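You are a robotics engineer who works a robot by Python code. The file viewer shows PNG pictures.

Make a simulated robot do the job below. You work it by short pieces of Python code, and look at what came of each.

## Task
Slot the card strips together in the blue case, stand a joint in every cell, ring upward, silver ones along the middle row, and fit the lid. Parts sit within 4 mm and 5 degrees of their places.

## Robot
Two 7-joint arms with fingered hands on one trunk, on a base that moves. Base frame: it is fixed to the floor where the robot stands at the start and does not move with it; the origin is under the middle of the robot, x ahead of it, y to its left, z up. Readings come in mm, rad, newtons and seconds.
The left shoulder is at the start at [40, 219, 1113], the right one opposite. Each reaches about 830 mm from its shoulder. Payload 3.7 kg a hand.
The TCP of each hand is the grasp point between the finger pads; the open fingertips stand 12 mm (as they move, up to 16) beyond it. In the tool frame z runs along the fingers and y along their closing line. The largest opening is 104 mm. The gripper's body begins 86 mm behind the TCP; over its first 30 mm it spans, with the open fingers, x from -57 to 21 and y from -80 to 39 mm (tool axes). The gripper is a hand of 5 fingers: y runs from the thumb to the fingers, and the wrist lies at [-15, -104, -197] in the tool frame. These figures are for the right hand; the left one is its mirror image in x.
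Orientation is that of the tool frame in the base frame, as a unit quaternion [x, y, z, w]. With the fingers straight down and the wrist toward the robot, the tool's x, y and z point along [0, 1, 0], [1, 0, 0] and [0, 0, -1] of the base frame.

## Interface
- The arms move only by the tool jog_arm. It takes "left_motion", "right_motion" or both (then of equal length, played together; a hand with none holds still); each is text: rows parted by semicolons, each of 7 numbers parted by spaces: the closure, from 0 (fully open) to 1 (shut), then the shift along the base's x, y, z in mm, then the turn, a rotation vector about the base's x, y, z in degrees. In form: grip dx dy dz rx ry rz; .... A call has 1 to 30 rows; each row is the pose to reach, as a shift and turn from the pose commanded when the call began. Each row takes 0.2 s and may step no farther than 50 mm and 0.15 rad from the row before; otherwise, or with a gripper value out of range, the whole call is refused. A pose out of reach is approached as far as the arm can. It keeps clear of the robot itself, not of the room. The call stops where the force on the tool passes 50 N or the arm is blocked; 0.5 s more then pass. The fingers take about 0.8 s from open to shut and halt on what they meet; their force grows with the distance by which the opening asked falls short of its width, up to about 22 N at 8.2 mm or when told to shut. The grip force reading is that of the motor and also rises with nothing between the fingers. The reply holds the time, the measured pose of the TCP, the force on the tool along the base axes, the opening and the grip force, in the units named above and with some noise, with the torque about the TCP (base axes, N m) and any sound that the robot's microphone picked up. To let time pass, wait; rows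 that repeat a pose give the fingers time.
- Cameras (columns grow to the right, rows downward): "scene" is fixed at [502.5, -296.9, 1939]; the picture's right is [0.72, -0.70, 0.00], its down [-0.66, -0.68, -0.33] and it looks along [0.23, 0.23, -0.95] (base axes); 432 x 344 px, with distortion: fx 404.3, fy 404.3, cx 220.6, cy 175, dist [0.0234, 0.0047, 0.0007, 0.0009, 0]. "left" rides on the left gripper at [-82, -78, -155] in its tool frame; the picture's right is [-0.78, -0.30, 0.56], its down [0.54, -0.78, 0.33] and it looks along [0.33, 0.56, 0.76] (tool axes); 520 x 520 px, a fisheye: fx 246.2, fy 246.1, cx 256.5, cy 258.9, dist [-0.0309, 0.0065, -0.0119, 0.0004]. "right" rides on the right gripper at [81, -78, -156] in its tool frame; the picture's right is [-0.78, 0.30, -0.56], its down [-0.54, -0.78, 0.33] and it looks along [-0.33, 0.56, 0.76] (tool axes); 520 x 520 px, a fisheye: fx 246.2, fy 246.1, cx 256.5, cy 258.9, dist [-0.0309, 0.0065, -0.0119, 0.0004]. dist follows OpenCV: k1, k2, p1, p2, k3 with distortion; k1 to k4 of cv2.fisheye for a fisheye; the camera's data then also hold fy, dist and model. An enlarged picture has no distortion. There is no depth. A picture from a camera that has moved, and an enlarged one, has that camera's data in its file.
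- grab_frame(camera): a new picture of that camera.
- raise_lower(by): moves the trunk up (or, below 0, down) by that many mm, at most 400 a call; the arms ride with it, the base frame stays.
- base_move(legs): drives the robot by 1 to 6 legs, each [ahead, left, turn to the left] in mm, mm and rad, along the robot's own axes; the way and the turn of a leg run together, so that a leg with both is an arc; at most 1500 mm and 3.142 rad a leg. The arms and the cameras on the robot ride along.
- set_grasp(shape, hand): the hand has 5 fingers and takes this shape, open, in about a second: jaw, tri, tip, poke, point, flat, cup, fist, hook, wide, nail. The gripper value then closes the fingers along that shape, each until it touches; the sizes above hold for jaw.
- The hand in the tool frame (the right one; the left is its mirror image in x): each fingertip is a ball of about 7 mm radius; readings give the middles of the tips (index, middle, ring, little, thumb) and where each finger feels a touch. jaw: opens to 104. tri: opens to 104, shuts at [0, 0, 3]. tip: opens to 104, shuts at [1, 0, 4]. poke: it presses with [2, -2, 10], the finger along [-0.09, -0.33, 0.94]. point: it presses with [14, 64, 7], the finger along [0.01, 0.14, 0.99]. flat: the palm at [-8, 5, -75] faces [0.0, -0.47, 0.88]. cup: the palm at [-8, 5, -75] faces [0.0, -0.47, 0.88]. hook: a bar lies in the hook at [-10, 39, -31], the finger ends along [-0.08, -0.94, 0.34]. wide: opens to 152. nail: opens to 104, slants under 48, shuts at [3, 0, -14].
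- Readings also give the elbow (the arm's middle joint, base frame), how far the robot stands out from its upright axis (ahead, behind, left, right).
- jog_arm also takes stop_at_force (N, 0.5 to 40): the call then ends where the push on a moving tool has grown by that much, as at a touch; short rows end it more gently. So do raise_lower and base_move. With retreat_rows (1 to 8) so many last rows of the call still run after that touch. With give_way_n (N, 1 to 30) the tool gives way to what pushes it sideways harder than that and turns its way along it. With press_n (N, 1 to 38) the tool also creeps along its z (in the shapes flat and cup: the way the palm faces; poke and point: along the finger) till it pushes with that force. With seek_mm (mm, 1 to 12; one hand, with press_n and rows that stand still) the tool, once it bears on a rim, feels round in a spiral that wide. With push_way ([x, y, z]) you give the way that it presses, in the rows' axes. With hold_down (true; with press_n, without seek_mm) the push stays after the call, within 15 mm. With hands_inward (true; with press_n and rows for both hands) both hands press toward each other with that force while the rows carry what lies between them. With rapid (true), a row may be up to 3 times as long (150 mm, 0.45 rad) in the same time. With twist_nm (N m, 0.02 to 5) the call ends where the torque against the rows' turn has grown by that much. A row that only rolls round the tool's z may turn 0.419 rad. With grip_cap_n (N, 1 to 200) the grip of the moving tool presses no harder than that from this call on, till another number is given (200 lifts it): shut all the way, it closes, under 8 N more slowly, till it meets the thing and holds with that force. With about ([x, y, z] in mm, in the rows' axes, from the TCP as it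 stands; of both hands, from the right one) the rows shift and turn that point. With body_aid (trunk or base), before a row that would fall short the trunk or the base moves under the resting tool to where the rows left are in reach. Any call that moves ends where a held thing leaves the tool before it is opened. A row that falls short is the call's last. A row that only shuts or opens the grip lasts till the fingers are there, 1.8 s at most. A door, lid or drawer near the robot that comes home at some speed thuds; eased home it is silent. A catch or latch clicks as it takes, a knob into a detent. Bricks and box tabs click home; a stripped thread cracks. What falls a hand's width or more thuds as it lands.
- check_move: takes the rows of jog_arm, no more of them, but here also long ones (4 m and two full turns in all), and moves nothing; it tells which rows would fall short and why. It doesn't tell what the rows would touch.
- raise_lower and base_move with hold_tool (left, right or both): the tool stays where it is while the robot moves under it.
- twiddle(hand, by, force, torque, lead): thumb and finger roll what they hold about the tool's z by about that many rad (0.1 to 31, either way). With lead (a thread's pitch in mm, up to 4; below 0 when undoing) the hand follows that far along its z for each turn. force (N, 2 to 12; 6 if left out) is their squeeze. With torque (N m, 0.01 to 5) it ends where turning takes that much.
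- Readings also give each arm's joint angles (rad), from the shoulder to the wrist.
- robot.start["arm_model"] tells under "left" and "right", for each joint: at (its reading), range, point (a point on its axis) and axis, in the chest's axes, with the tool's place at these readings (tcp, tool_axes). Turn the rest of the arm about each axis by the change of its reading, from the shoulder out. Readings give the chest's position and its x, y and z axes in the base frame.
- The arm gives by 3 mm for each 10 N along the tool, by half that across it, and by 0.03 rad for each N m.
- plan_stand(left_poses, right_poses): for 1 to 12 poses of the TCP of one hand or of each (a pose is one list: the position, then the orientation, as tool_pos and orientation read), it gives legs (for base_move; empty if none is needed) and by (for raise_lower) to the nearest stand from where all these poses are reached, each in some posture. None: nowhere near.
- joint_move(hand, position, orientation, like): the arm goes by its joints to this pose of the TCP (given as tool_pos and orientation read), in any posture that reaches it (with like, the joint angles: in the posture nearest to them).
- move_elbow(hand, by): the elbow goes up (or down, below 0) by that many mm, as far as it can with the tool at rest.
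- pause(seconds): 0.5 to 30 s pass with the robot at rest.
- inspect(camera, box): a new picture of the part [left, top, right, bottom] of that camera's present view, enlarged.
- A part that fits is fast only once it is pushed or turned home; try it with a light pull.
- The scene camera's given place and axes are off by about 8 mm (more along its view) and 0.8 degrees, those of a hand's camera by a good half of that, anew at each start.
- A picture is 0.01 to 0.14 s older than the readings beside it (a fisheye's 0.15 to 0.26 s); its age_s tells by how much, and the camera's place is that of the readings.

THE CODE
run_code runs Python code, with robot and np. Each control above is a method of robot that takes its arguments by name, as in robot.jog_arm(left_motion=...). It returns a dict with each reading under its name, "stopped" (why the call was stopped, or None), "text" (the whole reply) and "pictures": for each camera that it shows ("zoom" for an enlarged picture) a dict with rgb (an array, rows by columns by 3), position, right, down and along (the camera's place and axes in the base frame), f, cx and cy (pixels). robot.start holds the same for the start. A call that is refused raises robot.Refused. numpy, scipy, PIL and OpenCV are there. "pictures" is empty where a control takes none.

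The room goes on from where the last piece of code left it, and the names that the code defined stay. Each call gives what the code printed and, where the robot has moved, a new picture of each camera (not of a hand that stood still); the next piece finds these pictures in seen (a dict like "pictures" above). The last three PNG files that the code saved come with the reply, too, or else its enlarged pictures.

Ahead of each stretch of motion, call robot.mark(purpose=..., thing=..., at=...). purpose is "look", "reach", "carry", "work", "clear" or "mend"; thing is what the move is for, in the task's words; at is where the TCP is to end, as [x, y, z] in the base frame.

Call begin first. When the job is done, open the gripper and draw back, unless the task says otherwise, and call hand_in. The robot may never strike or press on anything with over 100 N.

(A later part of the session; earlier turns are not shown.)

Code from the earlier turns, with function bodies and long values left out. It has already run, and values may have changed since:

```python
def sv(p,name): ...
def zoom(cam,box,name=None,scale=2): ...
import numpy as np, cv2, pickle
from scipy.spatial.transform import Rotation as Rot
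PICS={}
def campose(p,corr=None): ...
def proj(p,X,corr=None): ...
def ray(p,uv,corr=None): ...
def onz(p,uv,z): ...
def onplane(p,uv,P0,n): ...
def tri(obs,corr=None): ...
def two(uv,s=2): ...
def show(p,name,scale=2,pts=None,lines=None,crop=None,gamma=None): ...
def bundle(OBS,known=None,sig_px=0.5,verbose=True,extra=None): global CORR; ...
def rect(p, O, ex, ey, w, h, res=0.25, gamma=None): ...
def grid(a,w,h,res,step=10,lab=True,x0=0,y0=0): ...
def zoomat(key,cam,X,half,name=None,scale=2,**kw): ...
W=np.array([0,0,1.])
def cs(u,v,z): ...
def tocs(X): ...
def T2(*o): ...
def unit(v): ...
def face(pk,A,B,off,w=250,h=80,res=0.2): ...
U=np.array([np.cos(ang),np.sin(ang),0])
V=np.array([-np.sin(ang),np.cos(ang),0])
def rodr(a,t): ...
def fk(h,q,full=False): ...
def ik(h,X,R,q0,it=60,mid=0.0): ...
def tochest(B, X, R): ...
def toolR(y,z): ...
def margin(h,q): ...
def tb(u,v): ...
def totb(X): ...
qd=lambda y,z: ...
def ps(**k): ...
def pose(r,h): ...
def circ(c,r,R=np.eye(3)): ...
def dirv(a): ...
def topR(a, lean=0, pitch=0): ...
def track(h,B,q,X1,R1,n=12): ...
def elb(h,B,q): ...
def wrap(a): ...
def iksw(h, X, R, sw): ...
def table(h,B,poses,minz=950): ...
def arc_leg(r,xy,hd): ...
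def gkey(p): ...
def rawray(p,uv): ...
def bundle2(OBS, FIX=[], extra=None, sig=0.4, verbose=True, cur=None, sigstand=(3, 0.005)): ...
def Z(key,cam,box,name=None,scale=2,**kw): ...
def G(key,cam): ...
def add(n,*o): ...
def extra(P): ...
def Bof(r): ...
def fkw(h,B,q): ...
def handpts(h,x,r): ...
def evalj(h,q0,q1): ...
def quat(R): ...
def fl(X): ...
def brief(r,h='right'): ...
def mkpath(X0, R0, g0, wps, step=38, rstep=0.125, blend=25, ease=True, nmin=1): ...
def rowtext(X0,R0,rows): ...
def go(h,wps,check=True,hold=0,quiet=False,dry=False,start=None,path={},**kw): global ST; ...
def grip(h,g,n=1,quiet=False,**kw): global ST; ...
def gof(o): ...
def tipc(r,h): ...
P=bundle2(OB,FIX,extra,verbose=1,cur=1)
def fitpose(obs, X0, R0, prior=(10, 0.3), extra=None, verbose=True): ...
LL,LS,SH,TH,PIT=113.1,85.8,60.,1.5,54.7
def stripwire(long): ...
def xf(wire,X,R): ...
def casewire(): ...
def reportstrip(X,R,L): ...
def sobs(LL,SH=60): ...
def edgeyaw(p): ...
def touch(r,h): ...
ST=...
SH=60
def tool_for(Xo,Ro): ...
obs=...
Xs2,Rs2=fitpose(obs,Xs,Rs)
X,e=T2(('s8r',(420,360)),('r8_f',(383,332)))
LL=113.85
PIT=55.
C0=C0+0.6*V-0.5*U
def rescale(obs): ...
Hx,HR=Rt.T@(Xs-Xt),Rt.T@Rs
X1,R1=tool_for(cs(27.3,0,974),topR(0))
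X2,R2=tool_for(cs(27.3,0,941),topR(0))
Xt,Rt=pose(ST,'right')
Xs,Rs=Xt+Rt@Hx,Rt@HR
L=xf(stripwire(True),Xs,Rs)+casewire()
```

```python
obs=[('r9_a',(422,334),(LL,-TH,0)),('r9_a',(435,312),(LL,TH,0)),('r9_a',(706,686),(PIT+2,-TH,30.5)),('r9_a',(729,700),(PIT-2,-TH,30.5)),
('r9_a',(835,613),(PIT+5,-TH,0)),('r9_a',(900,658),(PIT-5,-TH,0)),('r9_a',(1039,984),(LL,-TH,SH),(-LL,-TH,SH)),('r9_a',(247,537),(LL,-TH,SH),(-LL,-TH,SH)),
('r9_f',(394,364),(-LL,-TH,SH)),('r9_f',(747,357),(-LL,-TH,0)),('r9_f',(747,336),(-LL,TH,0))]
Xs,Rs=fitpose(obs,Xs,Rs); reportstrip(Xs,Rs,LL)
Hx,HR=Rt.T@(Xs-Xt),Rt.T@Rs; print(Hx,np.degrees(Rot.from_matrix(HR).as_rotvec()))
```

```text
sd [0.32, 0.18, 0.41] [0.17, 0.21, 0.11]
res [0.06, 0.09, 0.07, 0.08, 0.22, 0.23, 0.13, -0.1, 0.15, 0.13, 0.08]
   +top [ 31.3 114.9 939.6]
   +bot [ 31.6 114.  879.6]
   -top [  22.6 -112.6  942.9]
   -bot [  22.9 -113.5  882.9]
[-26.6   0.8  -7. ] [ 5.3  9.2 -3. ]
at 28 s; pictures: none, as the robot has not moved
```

```python
X1,R1=tool_for(cs(27.3,0,941.5),topR(0.2)); X2,R2=tool_for(cs(27.3,0,927),topR(0.4))
X0,R0=pose(ST,'right')
rows=[(X1,R1,1),(X1-[0,0,2],R1,1),((X1+X2)/2,R2,1),(X2,R2,1)]
ST=robot.jog_arm(right_motion=rowtext(X0,R0,rows)); brief(ST)
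Xt,Rt=pose(ST,'right'); Xs,Rs=Xt+Rt@Hx,Rt@HR; reportstrip(Xs,Rs,LL); L=xf(stripwire(True),Xs,Rs)+casewire()
Z('r10_a','right',[110,195,265,335],'a.png',gamma=0.8,lines=L)
Z('r10_f','right',[255,320,365,420],'b.png',lines=L,gamma=0.8)
Z('l10','left',[400,230,500,340],'c.png',gamma=0.7)
```

```text
t 29.3 stopped None | tcp uvz [673.8 -71.9 916.2] case [27.8 25. ] yaw -2.1 z-axis [0.089, -0.172, -0.981] | F [0.3, -0.5, -0.9] M [0.03, 0.05, 0.02] open 0.0 gf 7.4
   q [1.9, 0.42, -2.0, 1.83, 1.23, -1.74, 2.07] elbow [ 655. -308. 1199.] chest z 1112.2 tips [[8.9, 5.3, 4.0], [-8.1, 6.2, 3.4], [-25.5, -5.2, -65.8], [-36.8, -5.0, -70.6], [1.1, -7.6, 2.9]]
   > right_touch: [[9.1, -0.2, 3.7], [-8.1, 0.4, 3.2], -, -, [1.2, -2.3, 5.2]]
   > right joints allow a turn about the tool's z of: [1.571, -4.363]
   +top [ 25.8 113.8 926.4]
   +bot [ 25.8 113.2 866.4]
   -top [  27.2 -113.9  928.8]
   -bot [  27.2 -114.5  868.8]
at 29 s; pictures: scene, right, a.png, b.png, c.png
```

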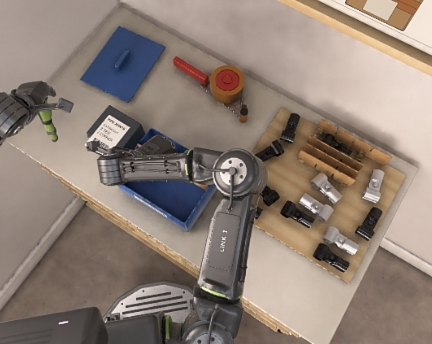

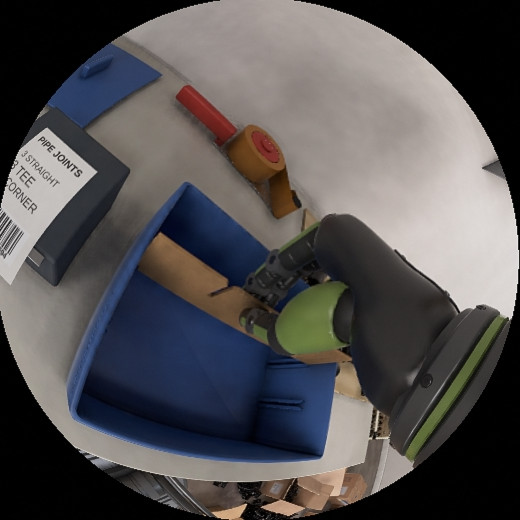

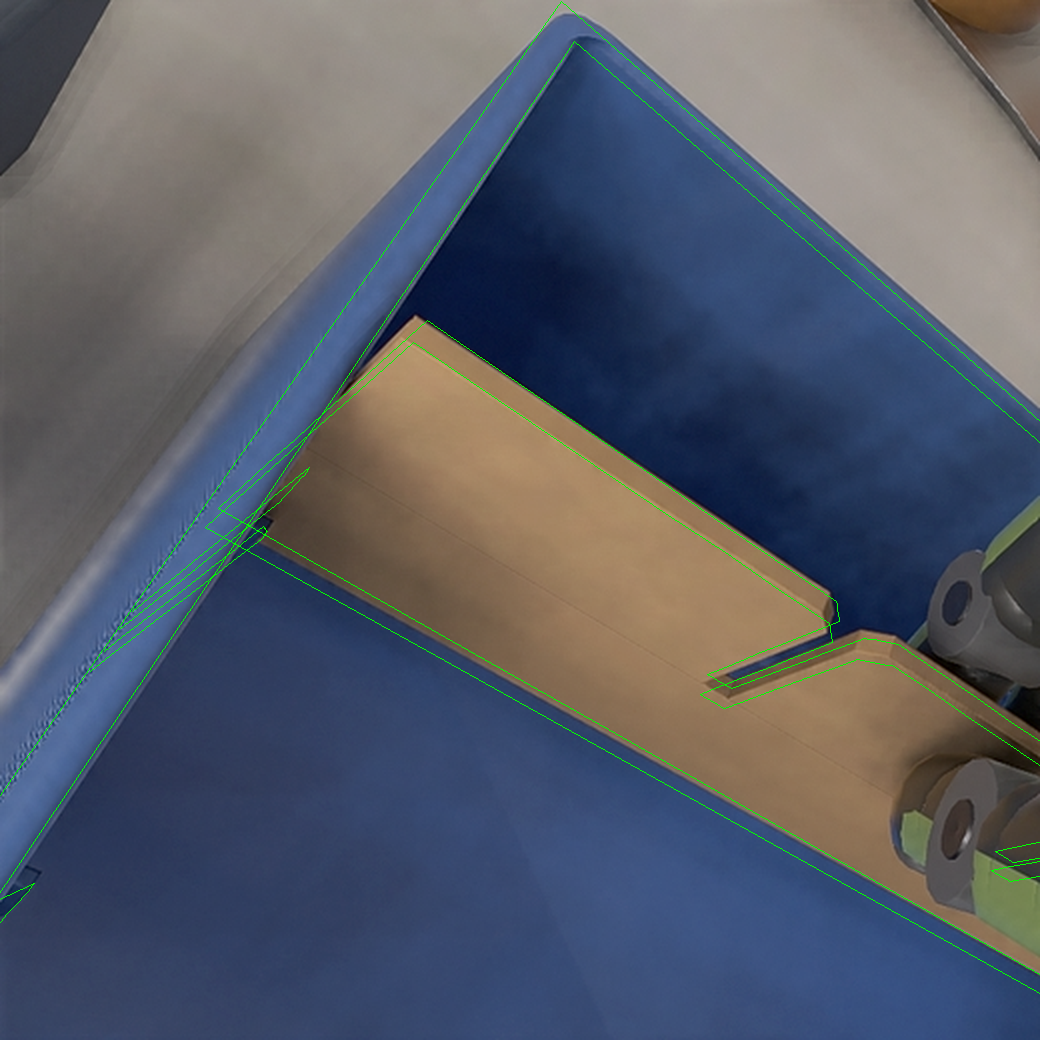

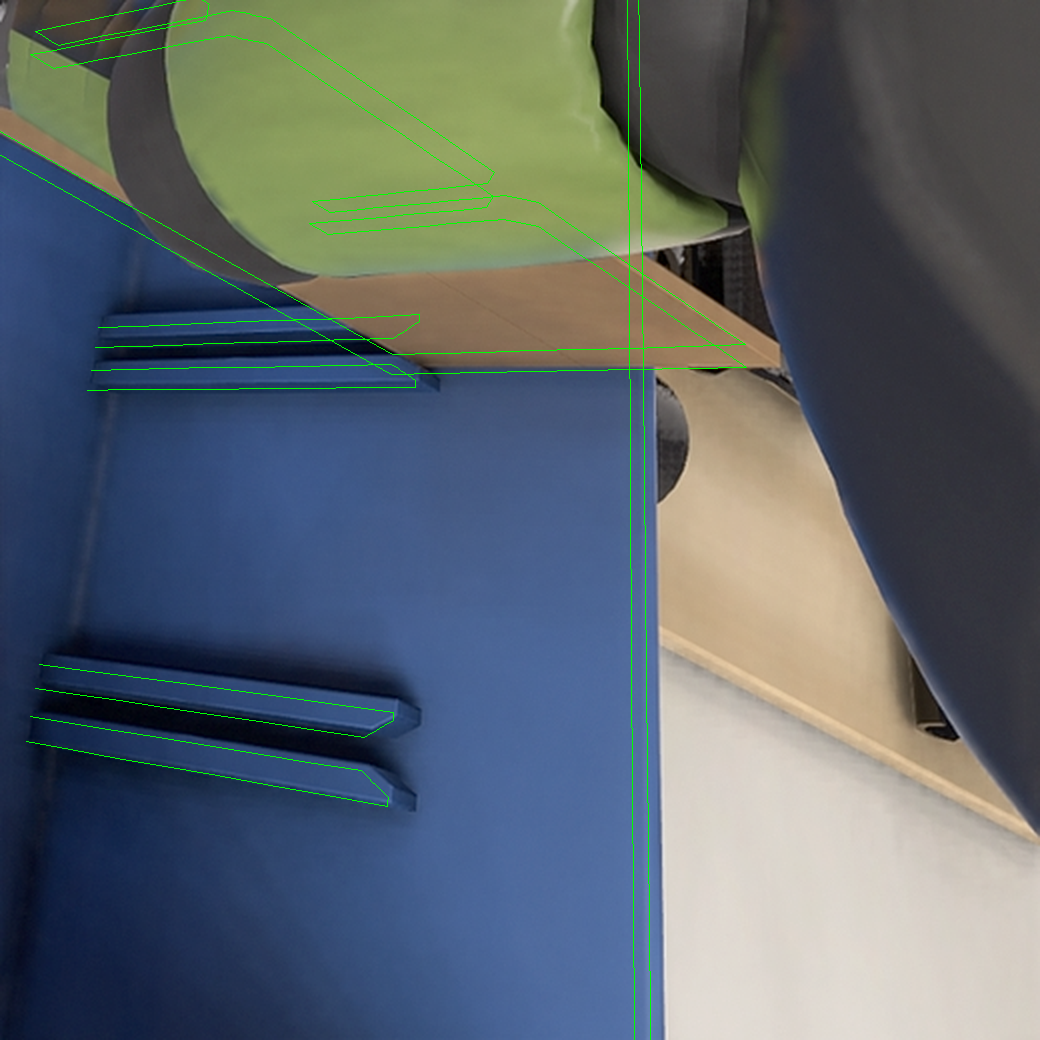

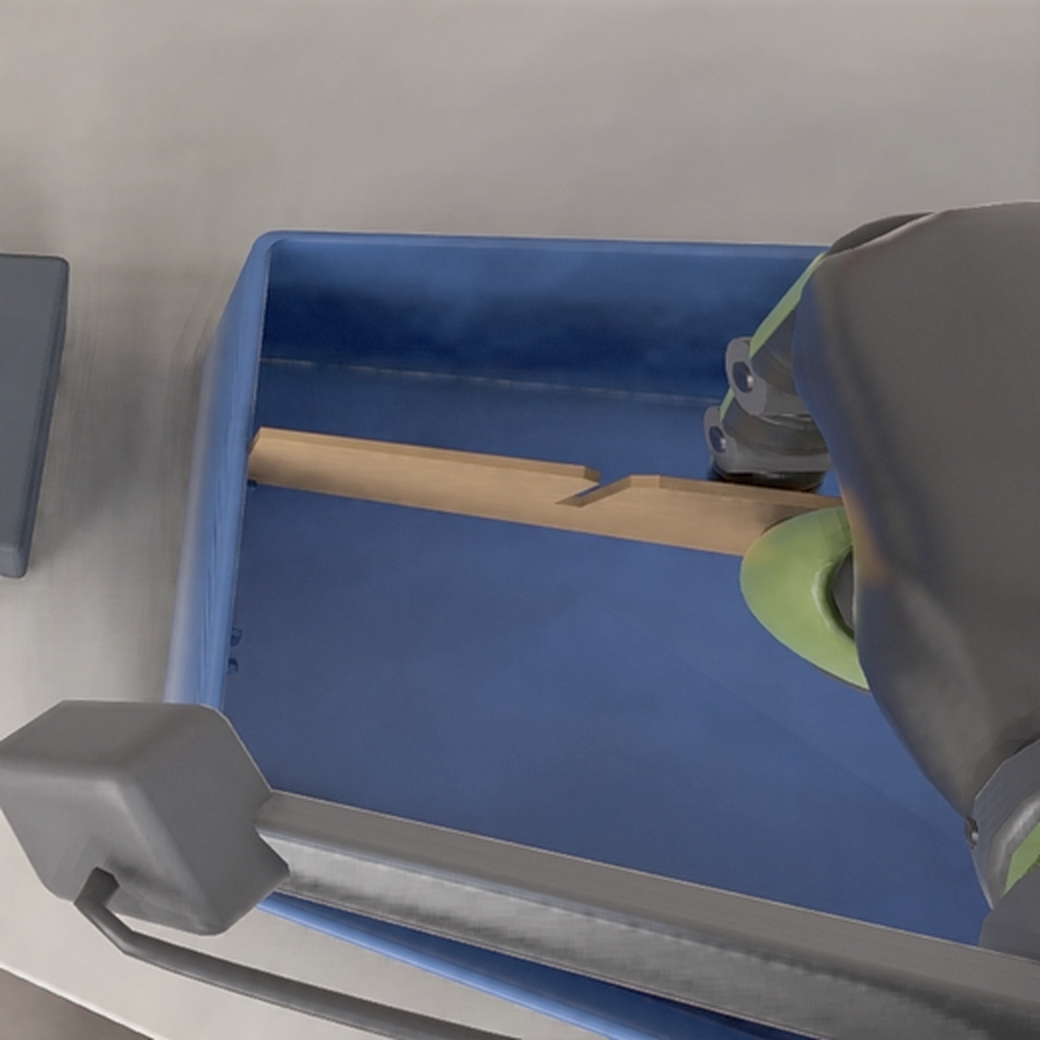

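```python
obs=[('r10_a',(403,338),(LL,-TH,0)),('r10_a',(416,316),(LL,TH,0)),('r10_a',(704,685),(PIT+2,-TH,30.5)),('r10_a',(728,698),(PIT-2,-TH,30.5)),
('r10_a',(824,612),(PIT+5,-TH,0)),('r10_a',(890,657),(PIT-5,-TH,0)),('r10_a',(1039,975),(LL,-TH,SH),(-LL,-TH,SH)),('r10_a',(262,542),(LL,-TH,SH),(-LL,-TH,SH)),
('r10_f',(285,290),(LL,-TH,SH),(-LL,-TH,SH)),('r10_f',(500,368),(-LL,-TH,0),(-LL,-TH,SH)),('r10_f',(770,367),(-LL,-TH,0),(-LL,-TH,SH)),('r10_f',(770,339),(LL,TH,0),(-LL,TH,0)),('r10_f',(571,367),(-LL,-TH,30.5))]
Xs,Rs=fitpose(obs,Xs,Rs); reportstrip(Xs,Rs,LL)
Hx,HR=Rt.T@(Xs-Xt),Rt.T@Rs; print(Hx,np.degrees(Rot.from_matrix(HR).as_rotvec()))
X1,R1=tool_for(cs(27.3,0.3,924),topR(0)); print(tocs(X1),tocs(Xt),np.degrees(Rot.from_matrix(R1@Rt.T).as_rotvec()))
```

```text
sd [0.34, 0.17, 0.44] [0.21, 0.21, 0.11]
res [0.13, 0.22, 0.2, 0.11, 0.33, 0.17, 0.02, -0.04, -0.31, -0.39, -0.24, -0.31, 0.95]
   +top [ 26.9 114.6 924.7]
   +bot [ 28.5 112.4 864.7]
   -top [  27.1 -113.   932.9]
   -bot [  28.7 -115.2  873. ]
[-26.    1.4  -8.2] [ 3.8  7.8 -2.6]
[ 27.8  24.9 912.3] [ 27.8  25.  916.2] [ 1.7  1.9 -0.1]
at 29 s; pictures: none, as the robot has not moved
```

```python
X1,R1=tool_for(cs(27.3,0.4,926),topR(0)); X2,R2=tool_for(cs(27.3,0.4,866),topR(0))
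go('right',[(X1,R1,1,2),(X2,R2,1)],path=dict(step=9,rstep=0.02),hold=1,stop_at_force=4);
Xt,Rt=pose(ST,'right'); Xs,Rs=Xt+Rt@Hx,Rt@HR; reportstrip(Xs,Rs,LL); L=xf(stripwire(True),Xs,Rs)+casewire()
Z('r11_a','right',[110,195,265,335],'a.png',gamma=0.6,lines=L)
Z('r11_f','right',[255,320,365,420],'b.png',lines=L,gamma=0.6)
```

```text
t 32.7 stopped None | tcp uvz [674.4 -73.4 854.7] case [28.4 23.5] yaw -2.0 z-axis [0.064, -0.132, -0.989] | F [2.6, 0.8, 2.8] M [-0.01, -0.06, 0.01] open 0.0 gf 6.5
   q [1.78, 0.43, -2.05, 1.83, 1.12, -1.64, 2.15] elbow [ 661. -305. 1166.] chest z 1112.4 tips [[8.9, 5.3, 4.0], [-7.6, 7.0, 3.7], [-25.5, -5.2, -65.8], [-36.8, -5.0, -70.6], [0.4, -7.2, 3.0]]
   > right_touch: [[9.2, 0.9, 4.6], [-8.1, 1.2, 3.3], -, -, [1.2, -1.1, 3.4]]
   > right joints allow a turn about the tool's z of: [1.222, -4.538]
   err [ 0.9 -1.4  0.4] [0.27, 0.06, 0.43] rows 12
   +top [ 27.2 112.7 866.8]
   +bot [ 27.2 112.9 806.8]
   -top [  28.9 -115.   865.8]
   -bot [  28.9 -114.8  805.8]
at 33 s; pictures: scene, right, a.png, b.png
```

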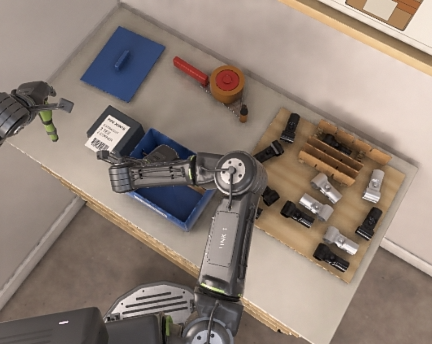

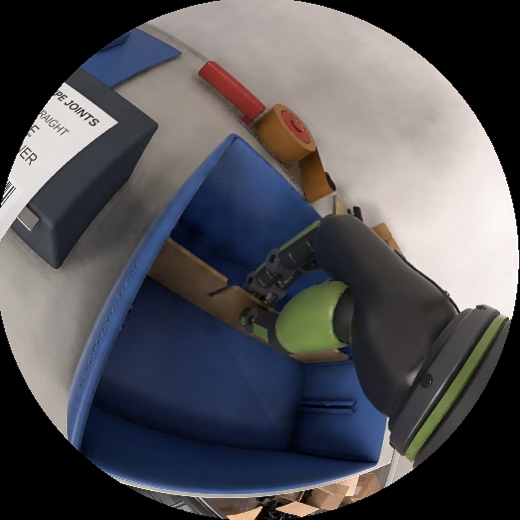

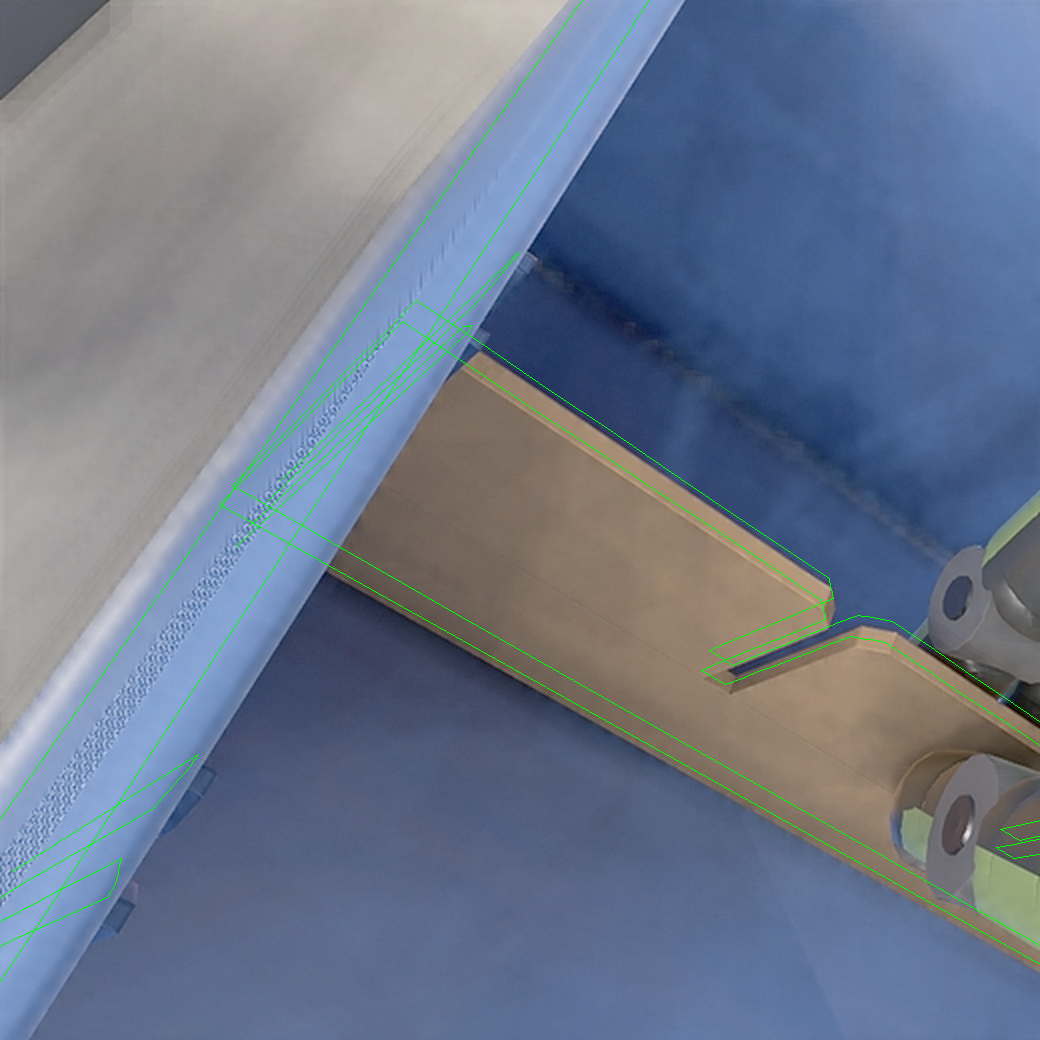

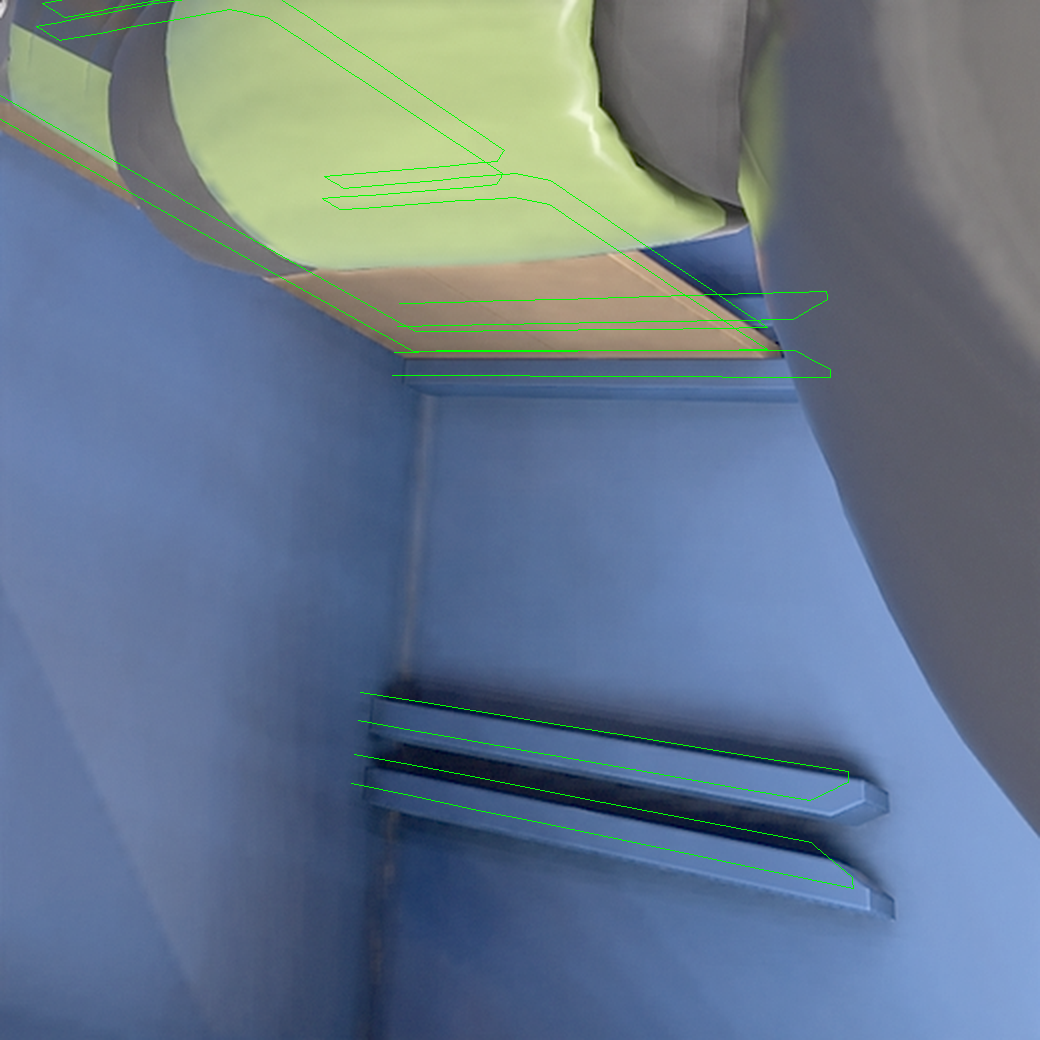

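```python
Lb=(P['Lb_l']+P['Lb_r'])/2; eLb=unit((P['Lb_l']-P['Lb_r'])*[1,1,0]); aLb=np.degrees(np.arctan2(eLb@V,eLb@U))-90; print(totb(Lb),aLb)
Xg=Lb+26*eLb; Xg[2]=859.5; Rg=topR(aLb-3,0,5)
X0,R0=pose(ST,'right')
robot.mark(purpose='clear',thing='long card strip',at=fl(X0+[0,0,100]))
wps=[(X0,R0,gof(20),0),(X0+[0,0,100],R0,gof(22),30),(tb(900,-380)+965*W,Rg,gof(22),50),(Xg+[0,0,36]-4*U,Rg,gof(22))]
go('right',wps,dry=True)
grip('right',gof(20),quiet=True)
robot.mark(purpose='reach',thing='second long card strip',at=fl(Xg))
go('right',wps[1:],hold=1);
PP=[P[k] for k in P]; tp=tipc(ST,'right')
Z('r12','right',[125,175,345,415],'a.png',pts=PP,lines=[[P['Lb_l'],P['Lb_r']]]+sum([circ(t,7) for t in tp[[0,1,4]]],[]))
Z('s12','scene',[112,122,228,234],'b.png',lines=casewire()+xf(stripwire(True),cs(27.3,0,867),topR(0)),gamma=0.7)
```

```text
[1037.8 -484.6] -0.7047473745510047
CHECK 19 every row is in reach
t 39.2 stopped None | tcp uvz [1032.2 -459.2  894.3] case [ 386.2 -362.3] yaw -4.0 z-axis [0.086, -0.006, -0.996] | F [0.3, -0.2, -0.1] M [-0.02, 0.01, 0.02] open 20.2 gf 0.0
   q [1.88, 1.31, -2.13, 1.08, 1.27, -0.78, 0.76] elbow [ 642. -575. 1135.] chest z 1113.8 tips [[8.9, 17.8, 5.0], [-8.0, 16.6, 4.4], [-24.8, -7.3, -55.5], [-36.7, -9.5, -61.9], [-0.2, -19.2, 2.6]]
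   > right joints allow a turn about the tool's z of: [1.222, -0.873]
   err [-1.7 -1.  -1.2] [-0.03, 0.04, -0.26] rows 20
at 39 s; pictures: scene, right, a.png, b.png
```

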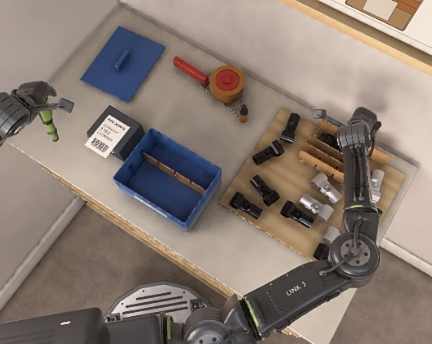

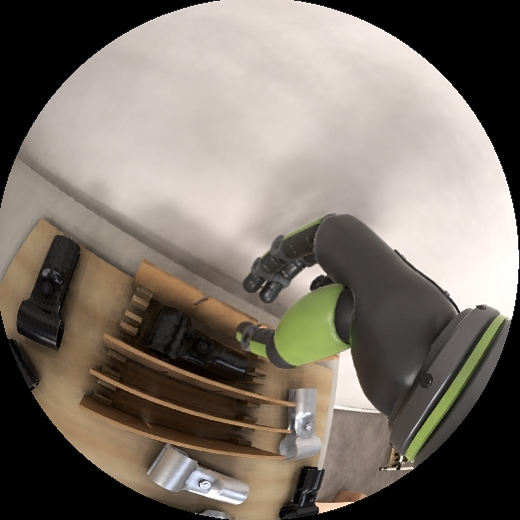

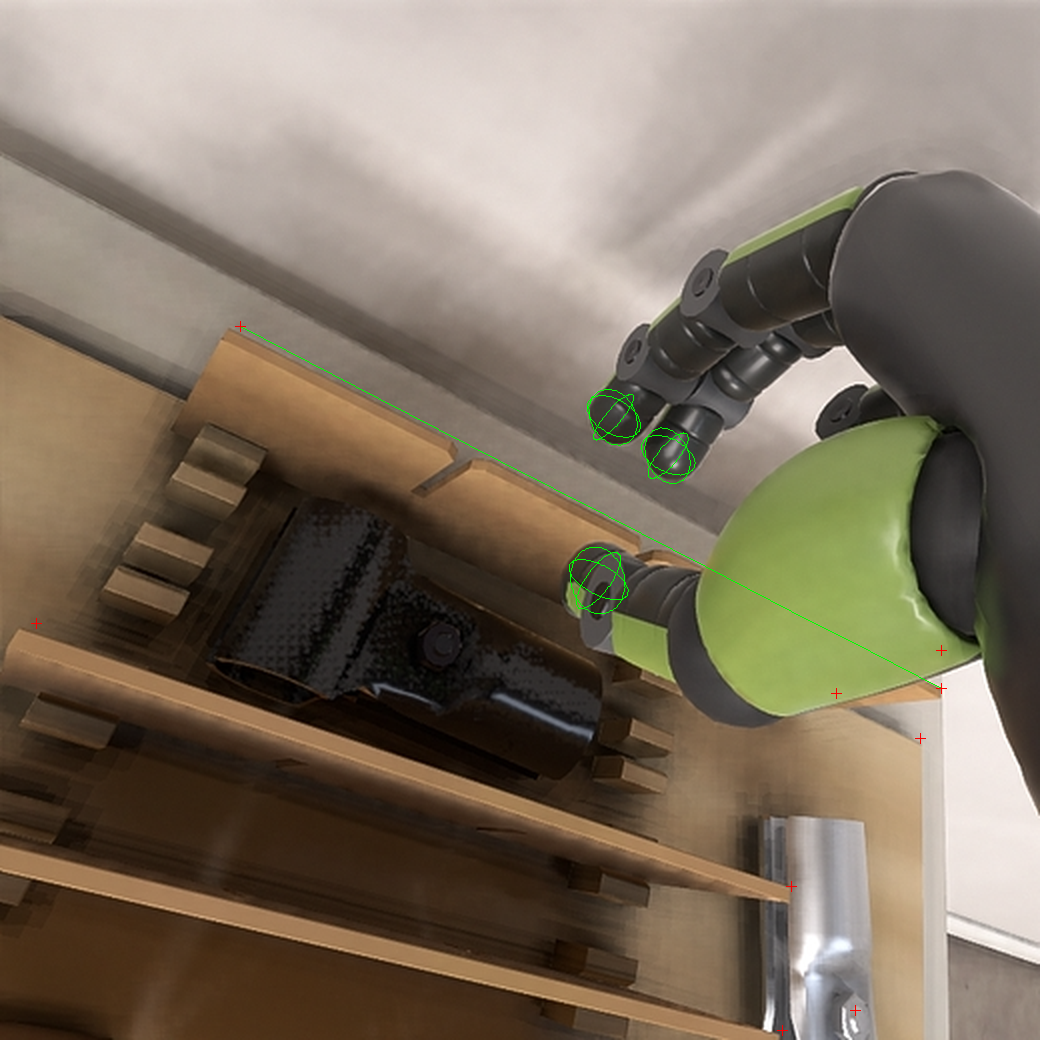

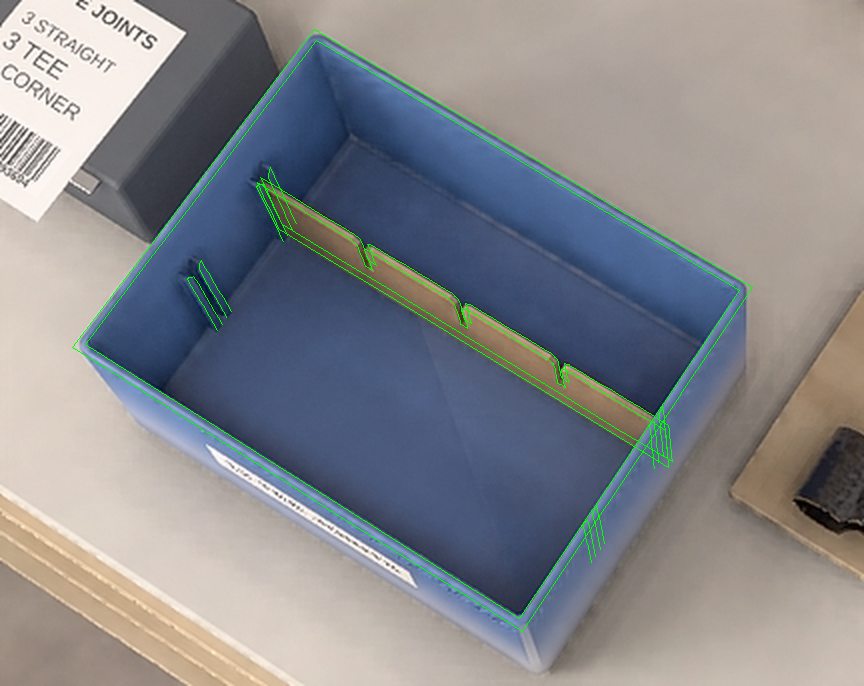

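```python
for uv in [(231,332),(452,447),(636,541),(940,692)]: print(totb(onz('r12',two(uv),869.3)))
for uv in [(16,643),(790,893)]: print('S3',totb(onz('r12',two(uv),869.3)))
print('bottom',totb(onz('r12',two((174,428)),808.8)))
print(totb(P['Lb_l']),totb(P['Lb_r']),totb(P['S3_l']),totb(P['S3_r']))
def shift(k1,k2,box):
    a=cv2.cvtColor(PICS[k1]['rgb'].astype(np.uint8),cv2.COLOR_RGB2GRAY).astype(np.float32); b=cv2.cvtColor(PICS[k2]['rgb'].astype(np.uint8),cv2.COLOR_RGB2GRAY).astype(np.float32)
    x0,y0,x1,y1=[v//2 for v in box]; M=np.eye(2,3,dtype=np.float32)
    cc,M=cv2.findTransformECC(a[y0:y1,x0:x1],b[y0:y1,x0:x1],M,cv2.MOTION_TRANSLATION,(3,100,1e-6),None,3)
    c=np.array([(x0+x1)/2,(y0+y1)/2]); return tocs(onz(k2,c+M[:,2],905))[:2]-tocs(onz(k1,c,905))[:2],round(cc,3)
print(shift('cs_s3','s12',(470,560,600,680)),shift('cs_s3','s12',(690,250,790,350)),shift('cs_s3','s12',(200,430,420,600)))
```

```text
[1037.2 -370.5]
[1036.1 -423.8]
[1035.4 -478. ]
[1035.3 -597.5]
S3 [ 971.8 -368.2]
S3 [ 971.6 -540.3]
bottom [1035.8 -370.2]
[1039.2 -371.5] [1036.4 -597.8] [ 975.2 -369.2] [ 973.  -540.4]
(array([ 0.1, -0. ]), 0.976) (array([-0.1,  0.2]), 0.964) (array([-0. ,  0.1]), 0.994)
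at 39 s; pictures: none, as the robot has not moved
```

```python
Xg=tb(1036.8,-458)+859*W; Rg=topR(-3.5,0,5)
go('right',[(Xg,Rg,gof(20))],path=dict(step=20));
grip('right',1.0,grip_cap_n=7)
Z('r13','right',[105,175,365,415],'a.png');Z('s13','scene',[296,116,400,200],'b.png',pts=PP)
```

```text
t 40.5 stopped None | tcp uvz [1036.9 -456.8  860.4] case [ 390.9 -359.9] yaw -3.4 z-axis [0.085, -0.004, -0.996] | F [0.1, 0.0, 0.1] M [0.0, 0.0, 0.03] open 19.6 gf 0.0
   q [1.77, 1.27, -2.13, 1.02, 1.31, -0.68, 0.78] elbow [ 648. -563. 1126.] chest z 1113.8 tips [[8.9, 17.8, 5.0], [-8.0, 16.6, 4.4], [-24.8, -7.3, -55.5], [-36.7, -9.5, -61.9], [-0.4, -18.2, 3.1]]
   > right joints allow a turn about the tool's z of: [1.047, -0.175]
   err [-0.2  1.2  1.4] [0.02, 0.12, 0.11] rows 3
t 42.1 stopped None | tcp uvz [1037.4 -456.8  860.7] case [ 391.4 -359.9] yaw -3.4 z-axis [0.085, -0.004, -0.996] | F [-0.1, 0.0, 0.6] M [-0.01, -0.04, -0.05] open 0.0 gf 6.8
   q [1.77, 1.27, -2.13, 1.02, 1.31, -0.68, 0.78] elbow [ 648. -563. 1126.] chest z 1113.8 tips [[9.3, 1.9, 4.7], [-8.6, 5.5, 3.2], [-25.3, -7.3, -60.8], [-34.6, -8.0, -67.5], [0.0, -9.1, 2.1]]
   > left_mean force: [0.1, -0.11, 0.25]
   > right_mean force: [0.15, -0.24, 0.01]
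   > right_touch: [[8.1, -1.5, 3.7], [-9.8, 0.2, 2.0], -, -, [0.0, -3.8, 3.1]]
   > right joints allow a turn about the tool's z of: [1.047, -0.175]
at 42 s; pictures: scene, right, a.png, b.png
```

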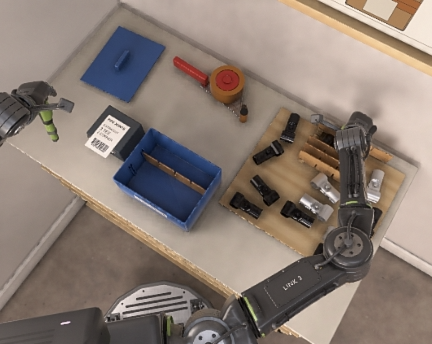

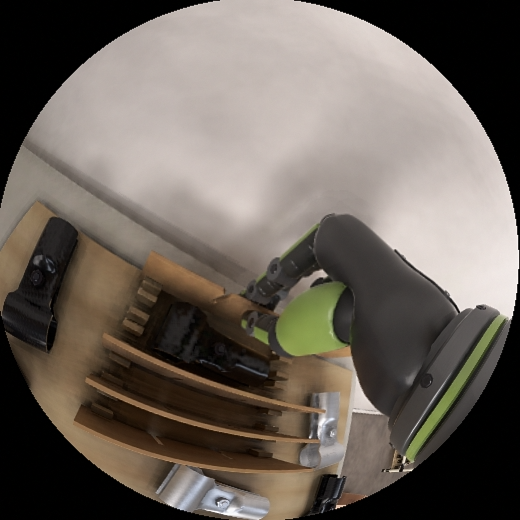

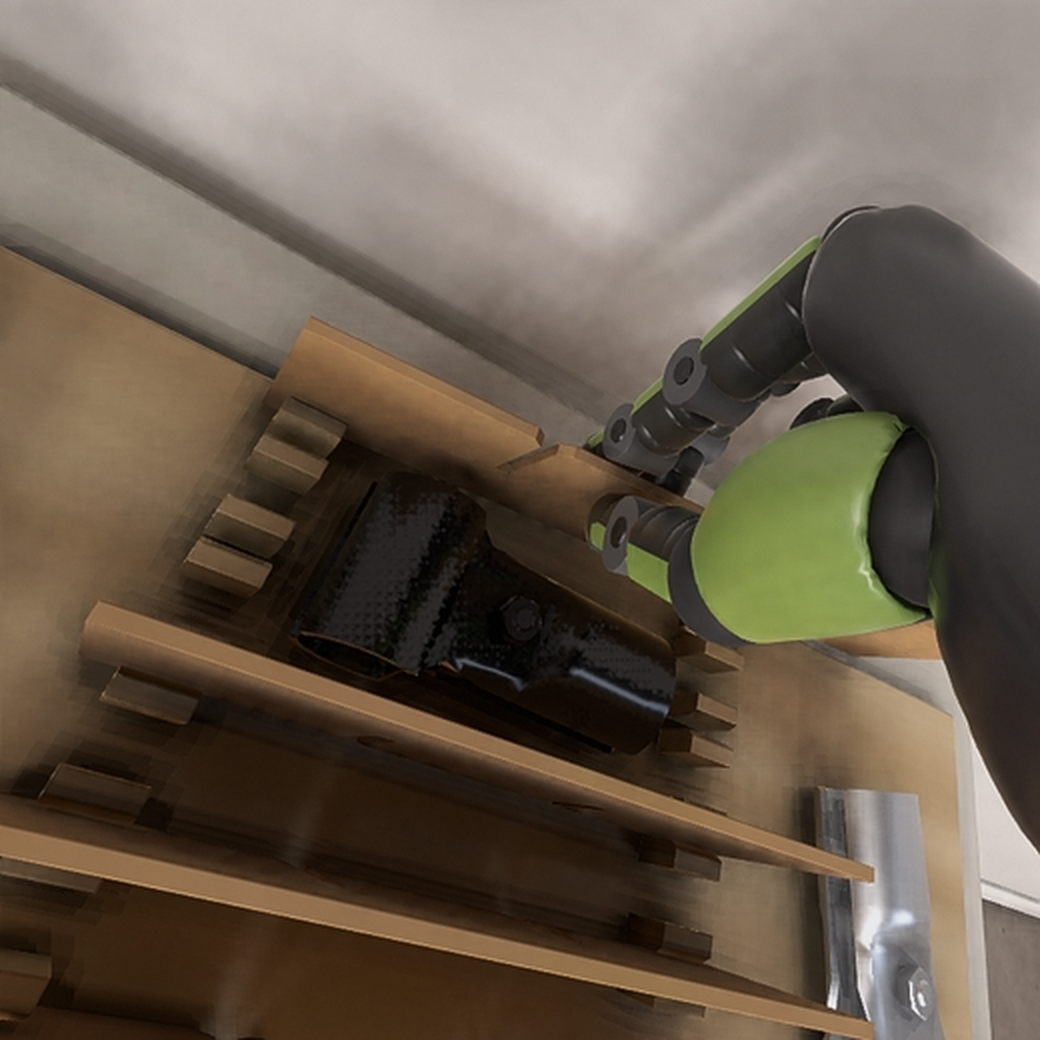

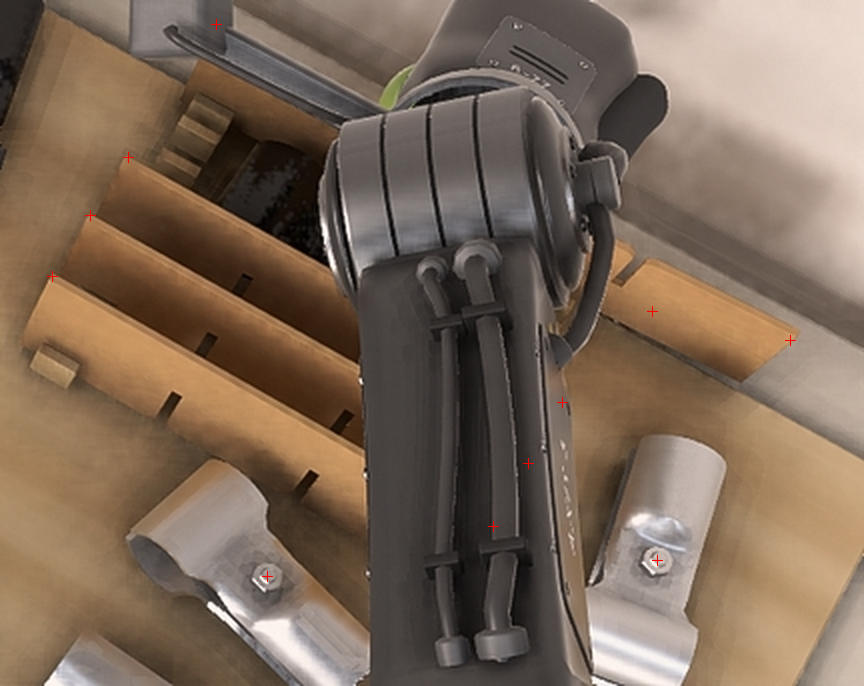

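```python
X0,R0=pose(ST,'right')
Xh=cs(-27.3,27,976); Rh=topR(-4.5,0.5,5)
robot.mark(purpose='carry',thing='second long card strip',at=fl(cs(-27.3,27,858)))
wps=[(X0+[0,0,35],R0,1),(X0+[0,0,95]-10*U,R0,1,30),(tb(790,-240)+995*W,Rh,1,60),(Xh+[0,0,10]+20*U-12*V,Rh,1,15),(Xh,Rh,1)]
go('right',wps,hold=2);
ST14=ST
Z('r14_a','right',[110,195,265,335],'a.png',gamma=0.8)
Z('r14_f','right',[255,320,365,420],'b.png',gamma=0.8)
zoomat('s14','scene',cs(-27,-112,935),20,'c.png',gamma=0.8)
```

```text
t 47.2 stopped None | tcp uvz [619.6 -70.5 976.3] case [-26.4  26.4] yaw -4.3 z-axis [0.09, -0.016, -0.996] | F [0.6, 0.0, 0.2] M [0.02, -0.03, -0.01] open 0.0 gf 7.4
   q [2.05, 0.42, -1.92, 2.0, 1.37, -1.76, 2.28] elbow [ 640. -318. 1248.] chest z 1112.0 tips [[8.0, 3.0, 4.4], [-8.2, 7.8, 3.1], [-24.9, -4.1, -66.2], [-36.6, -6.2, -70.2], [-1.1, -8.4, 2.7]]
   > left_mean force: [-0.16, 0.24, -0.23]
   > right_mean force: [0.04, 0.03, 0.06]
   > right_touch: [[8.4, -2.2, 3.6], [-9.9, 2.1, 3.0], -, -, [0.7, -3.9, 2.8]]
   > right joints allow a turn about the tool's z of: [1.396, -4.887]
   err [ 1.  -0.3  0.3] [0.02, -0.24, 0.19] rows 21
at 47 s; pictures: scene, right, a.png, b.png, c.png
```

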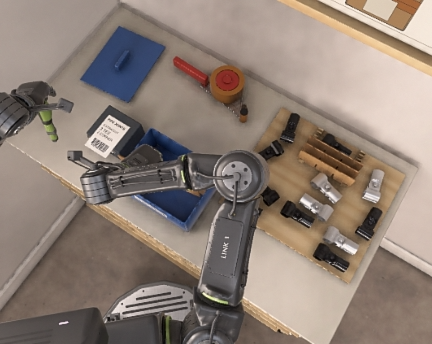

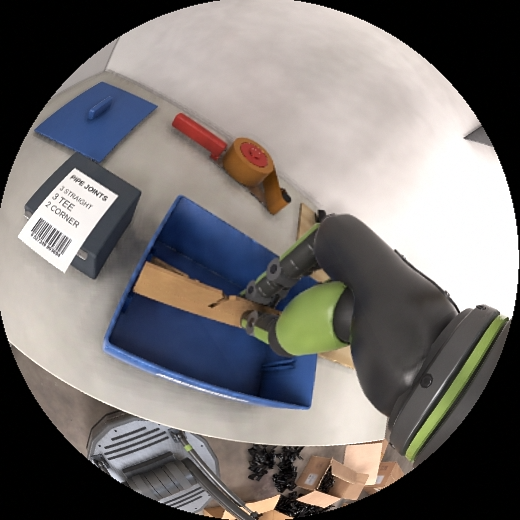

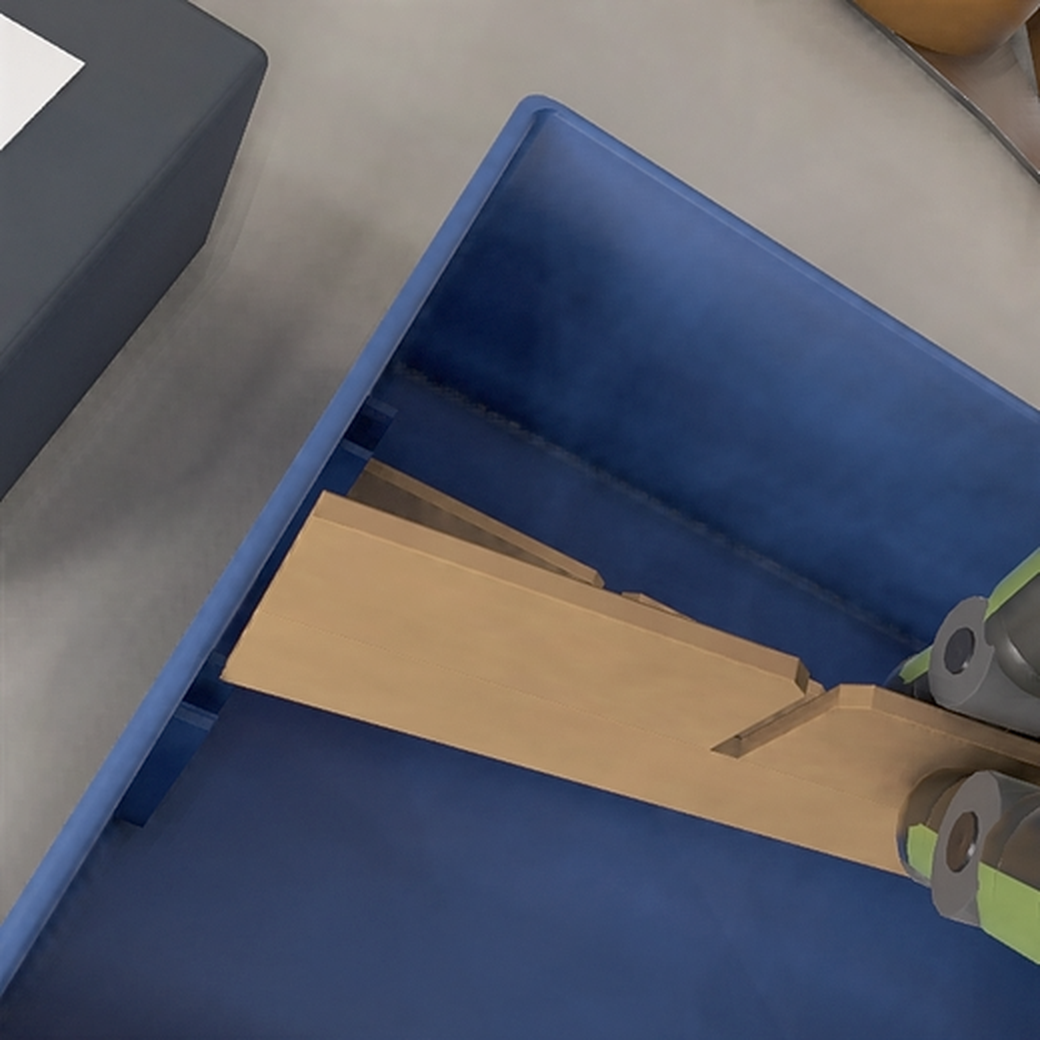

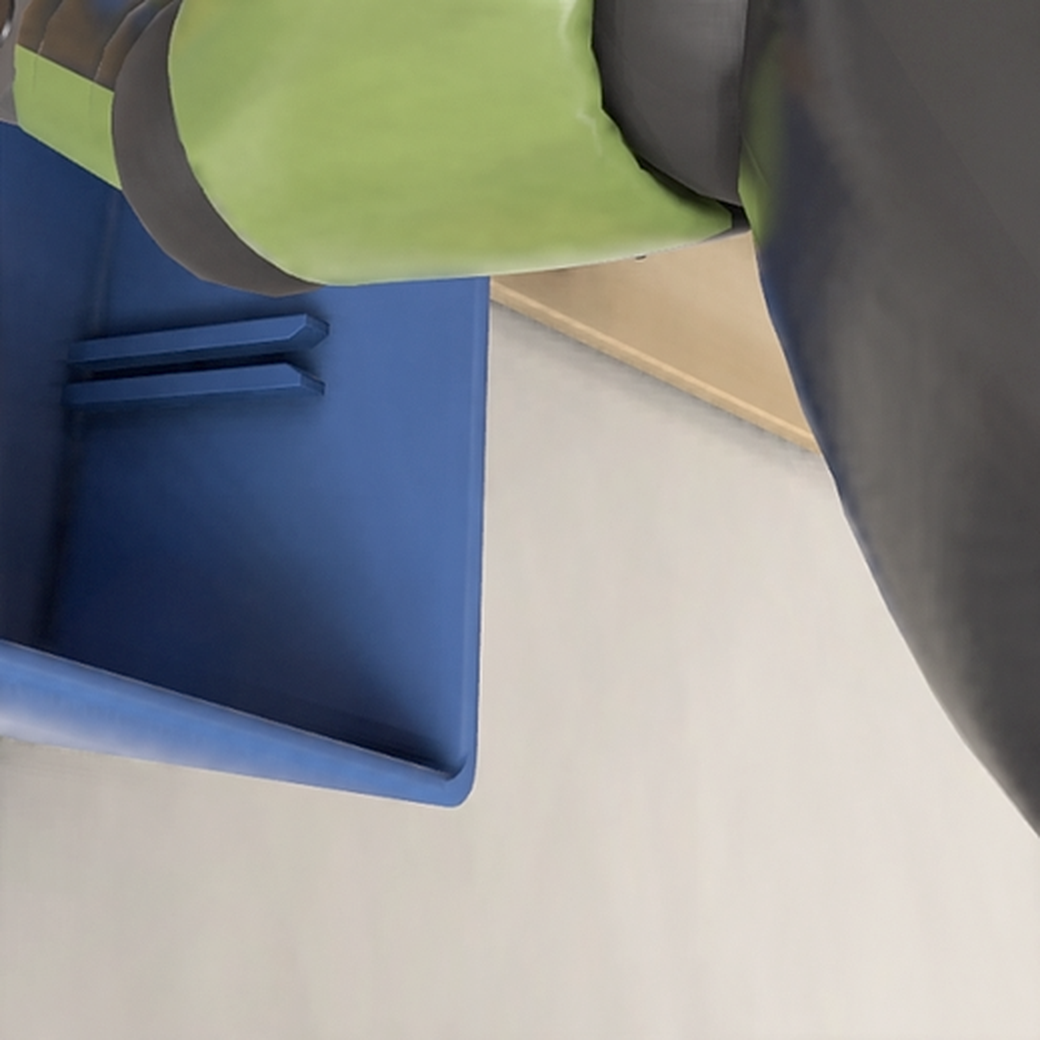

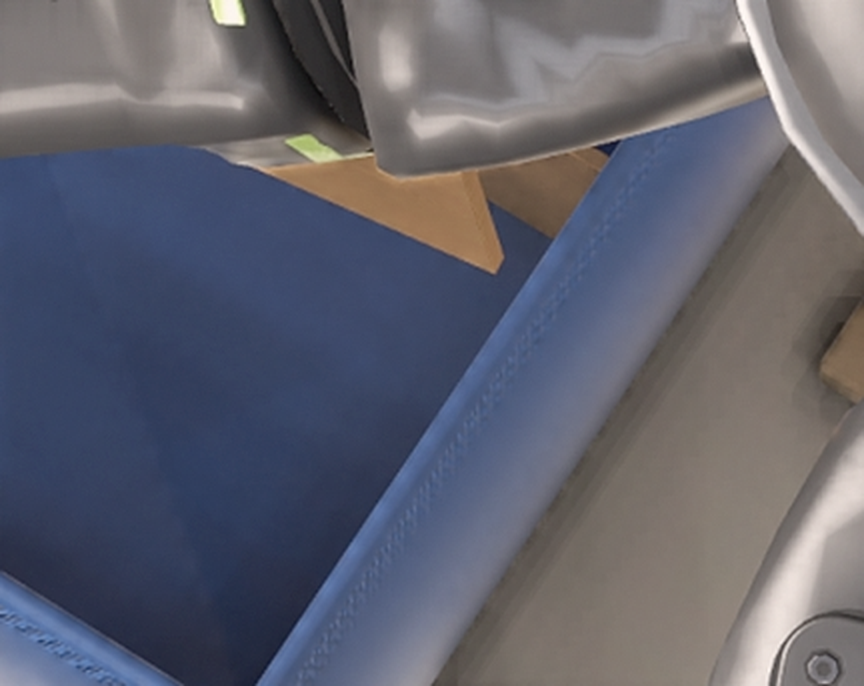

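```python
Xt,Rt=pose(ST14,'right')
obs=[('r14_a',(312,517),(LL,-TH,0)),('r14_a',(323,492),(LL,TH,0)),('r14_a',(221,680),(LL,-TH,SH)),('r14_a',(711,750),(PIT+2,-TH,30.5)),('r14_a',(737,757),(PIT-2,-TH,30.5)),
('r14_a',(795,680),(PIT+5,-TH,0)),('r14_a',(871,708),(PIT-5,-TH,0)),('r14_a',(900,873),(LL,-TH,SH),(-LL,-TH,SH)),
('s14',(496,274),(-LL,-TH,SH)),('s14',(504,257),(-LL,TH,SH)),('s14',(259,169),(LL,-TH,SH),(-LL,-TH,SH))]
Xs,Rs=fitpose(obs,cs(-22,0,985),topR(9)); reportstrip(Xs,Rs,LL)
Hx,HR=Rt.T@(Xs-Xt),Rt.T@Rs; print(Hx,np.degrees(Rot.from_matrix(HR).as_rotvec()))
ST=robot.pause(seconds=0.5); print(ST['right_fingertips'])
Xt,Rt=pose(ST,'right'); Xs,Rs=Xt+Rt@Hx,Rt@HR;L=xf(stripwire(True),Xs,Rs)+casewire()
Z('r15_a','right',[110,195,265,335],'a.png',gamma=0.8,lines=L)
zoomat('s15','scene',cs(-27,-112,935),20,'b.png',gamma=0.8,lines=L)
```

```text
sd [0.36, 0.14, 0.59] [0.26, 0.26, 0.16]
res [0.18, 0.28, 0.12, 0.11, 0.31, 0.26, 0.15, -0.25, 0.92, 1.03, 0.96]
   +top [-39.9 112.9 984.5]
   +bot [-37.6 111.4 924.6]
   -top [ -11.7 -113.   991. ]
   -bot [  -9.5 -114.4  931. ]
[-26.5   3.7 -10.9] [  3.1  -0.4 -11.5]
[[8.0, 3.0, 4.4], [-8.2, 7.8, 3.1], [-24.9, -4.1, -66.2], [-36.6, -6.2, -70.2], [-1.1, -8.4, 2.7]]
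at 48 s; pictures: scene, a.png, b.png
```

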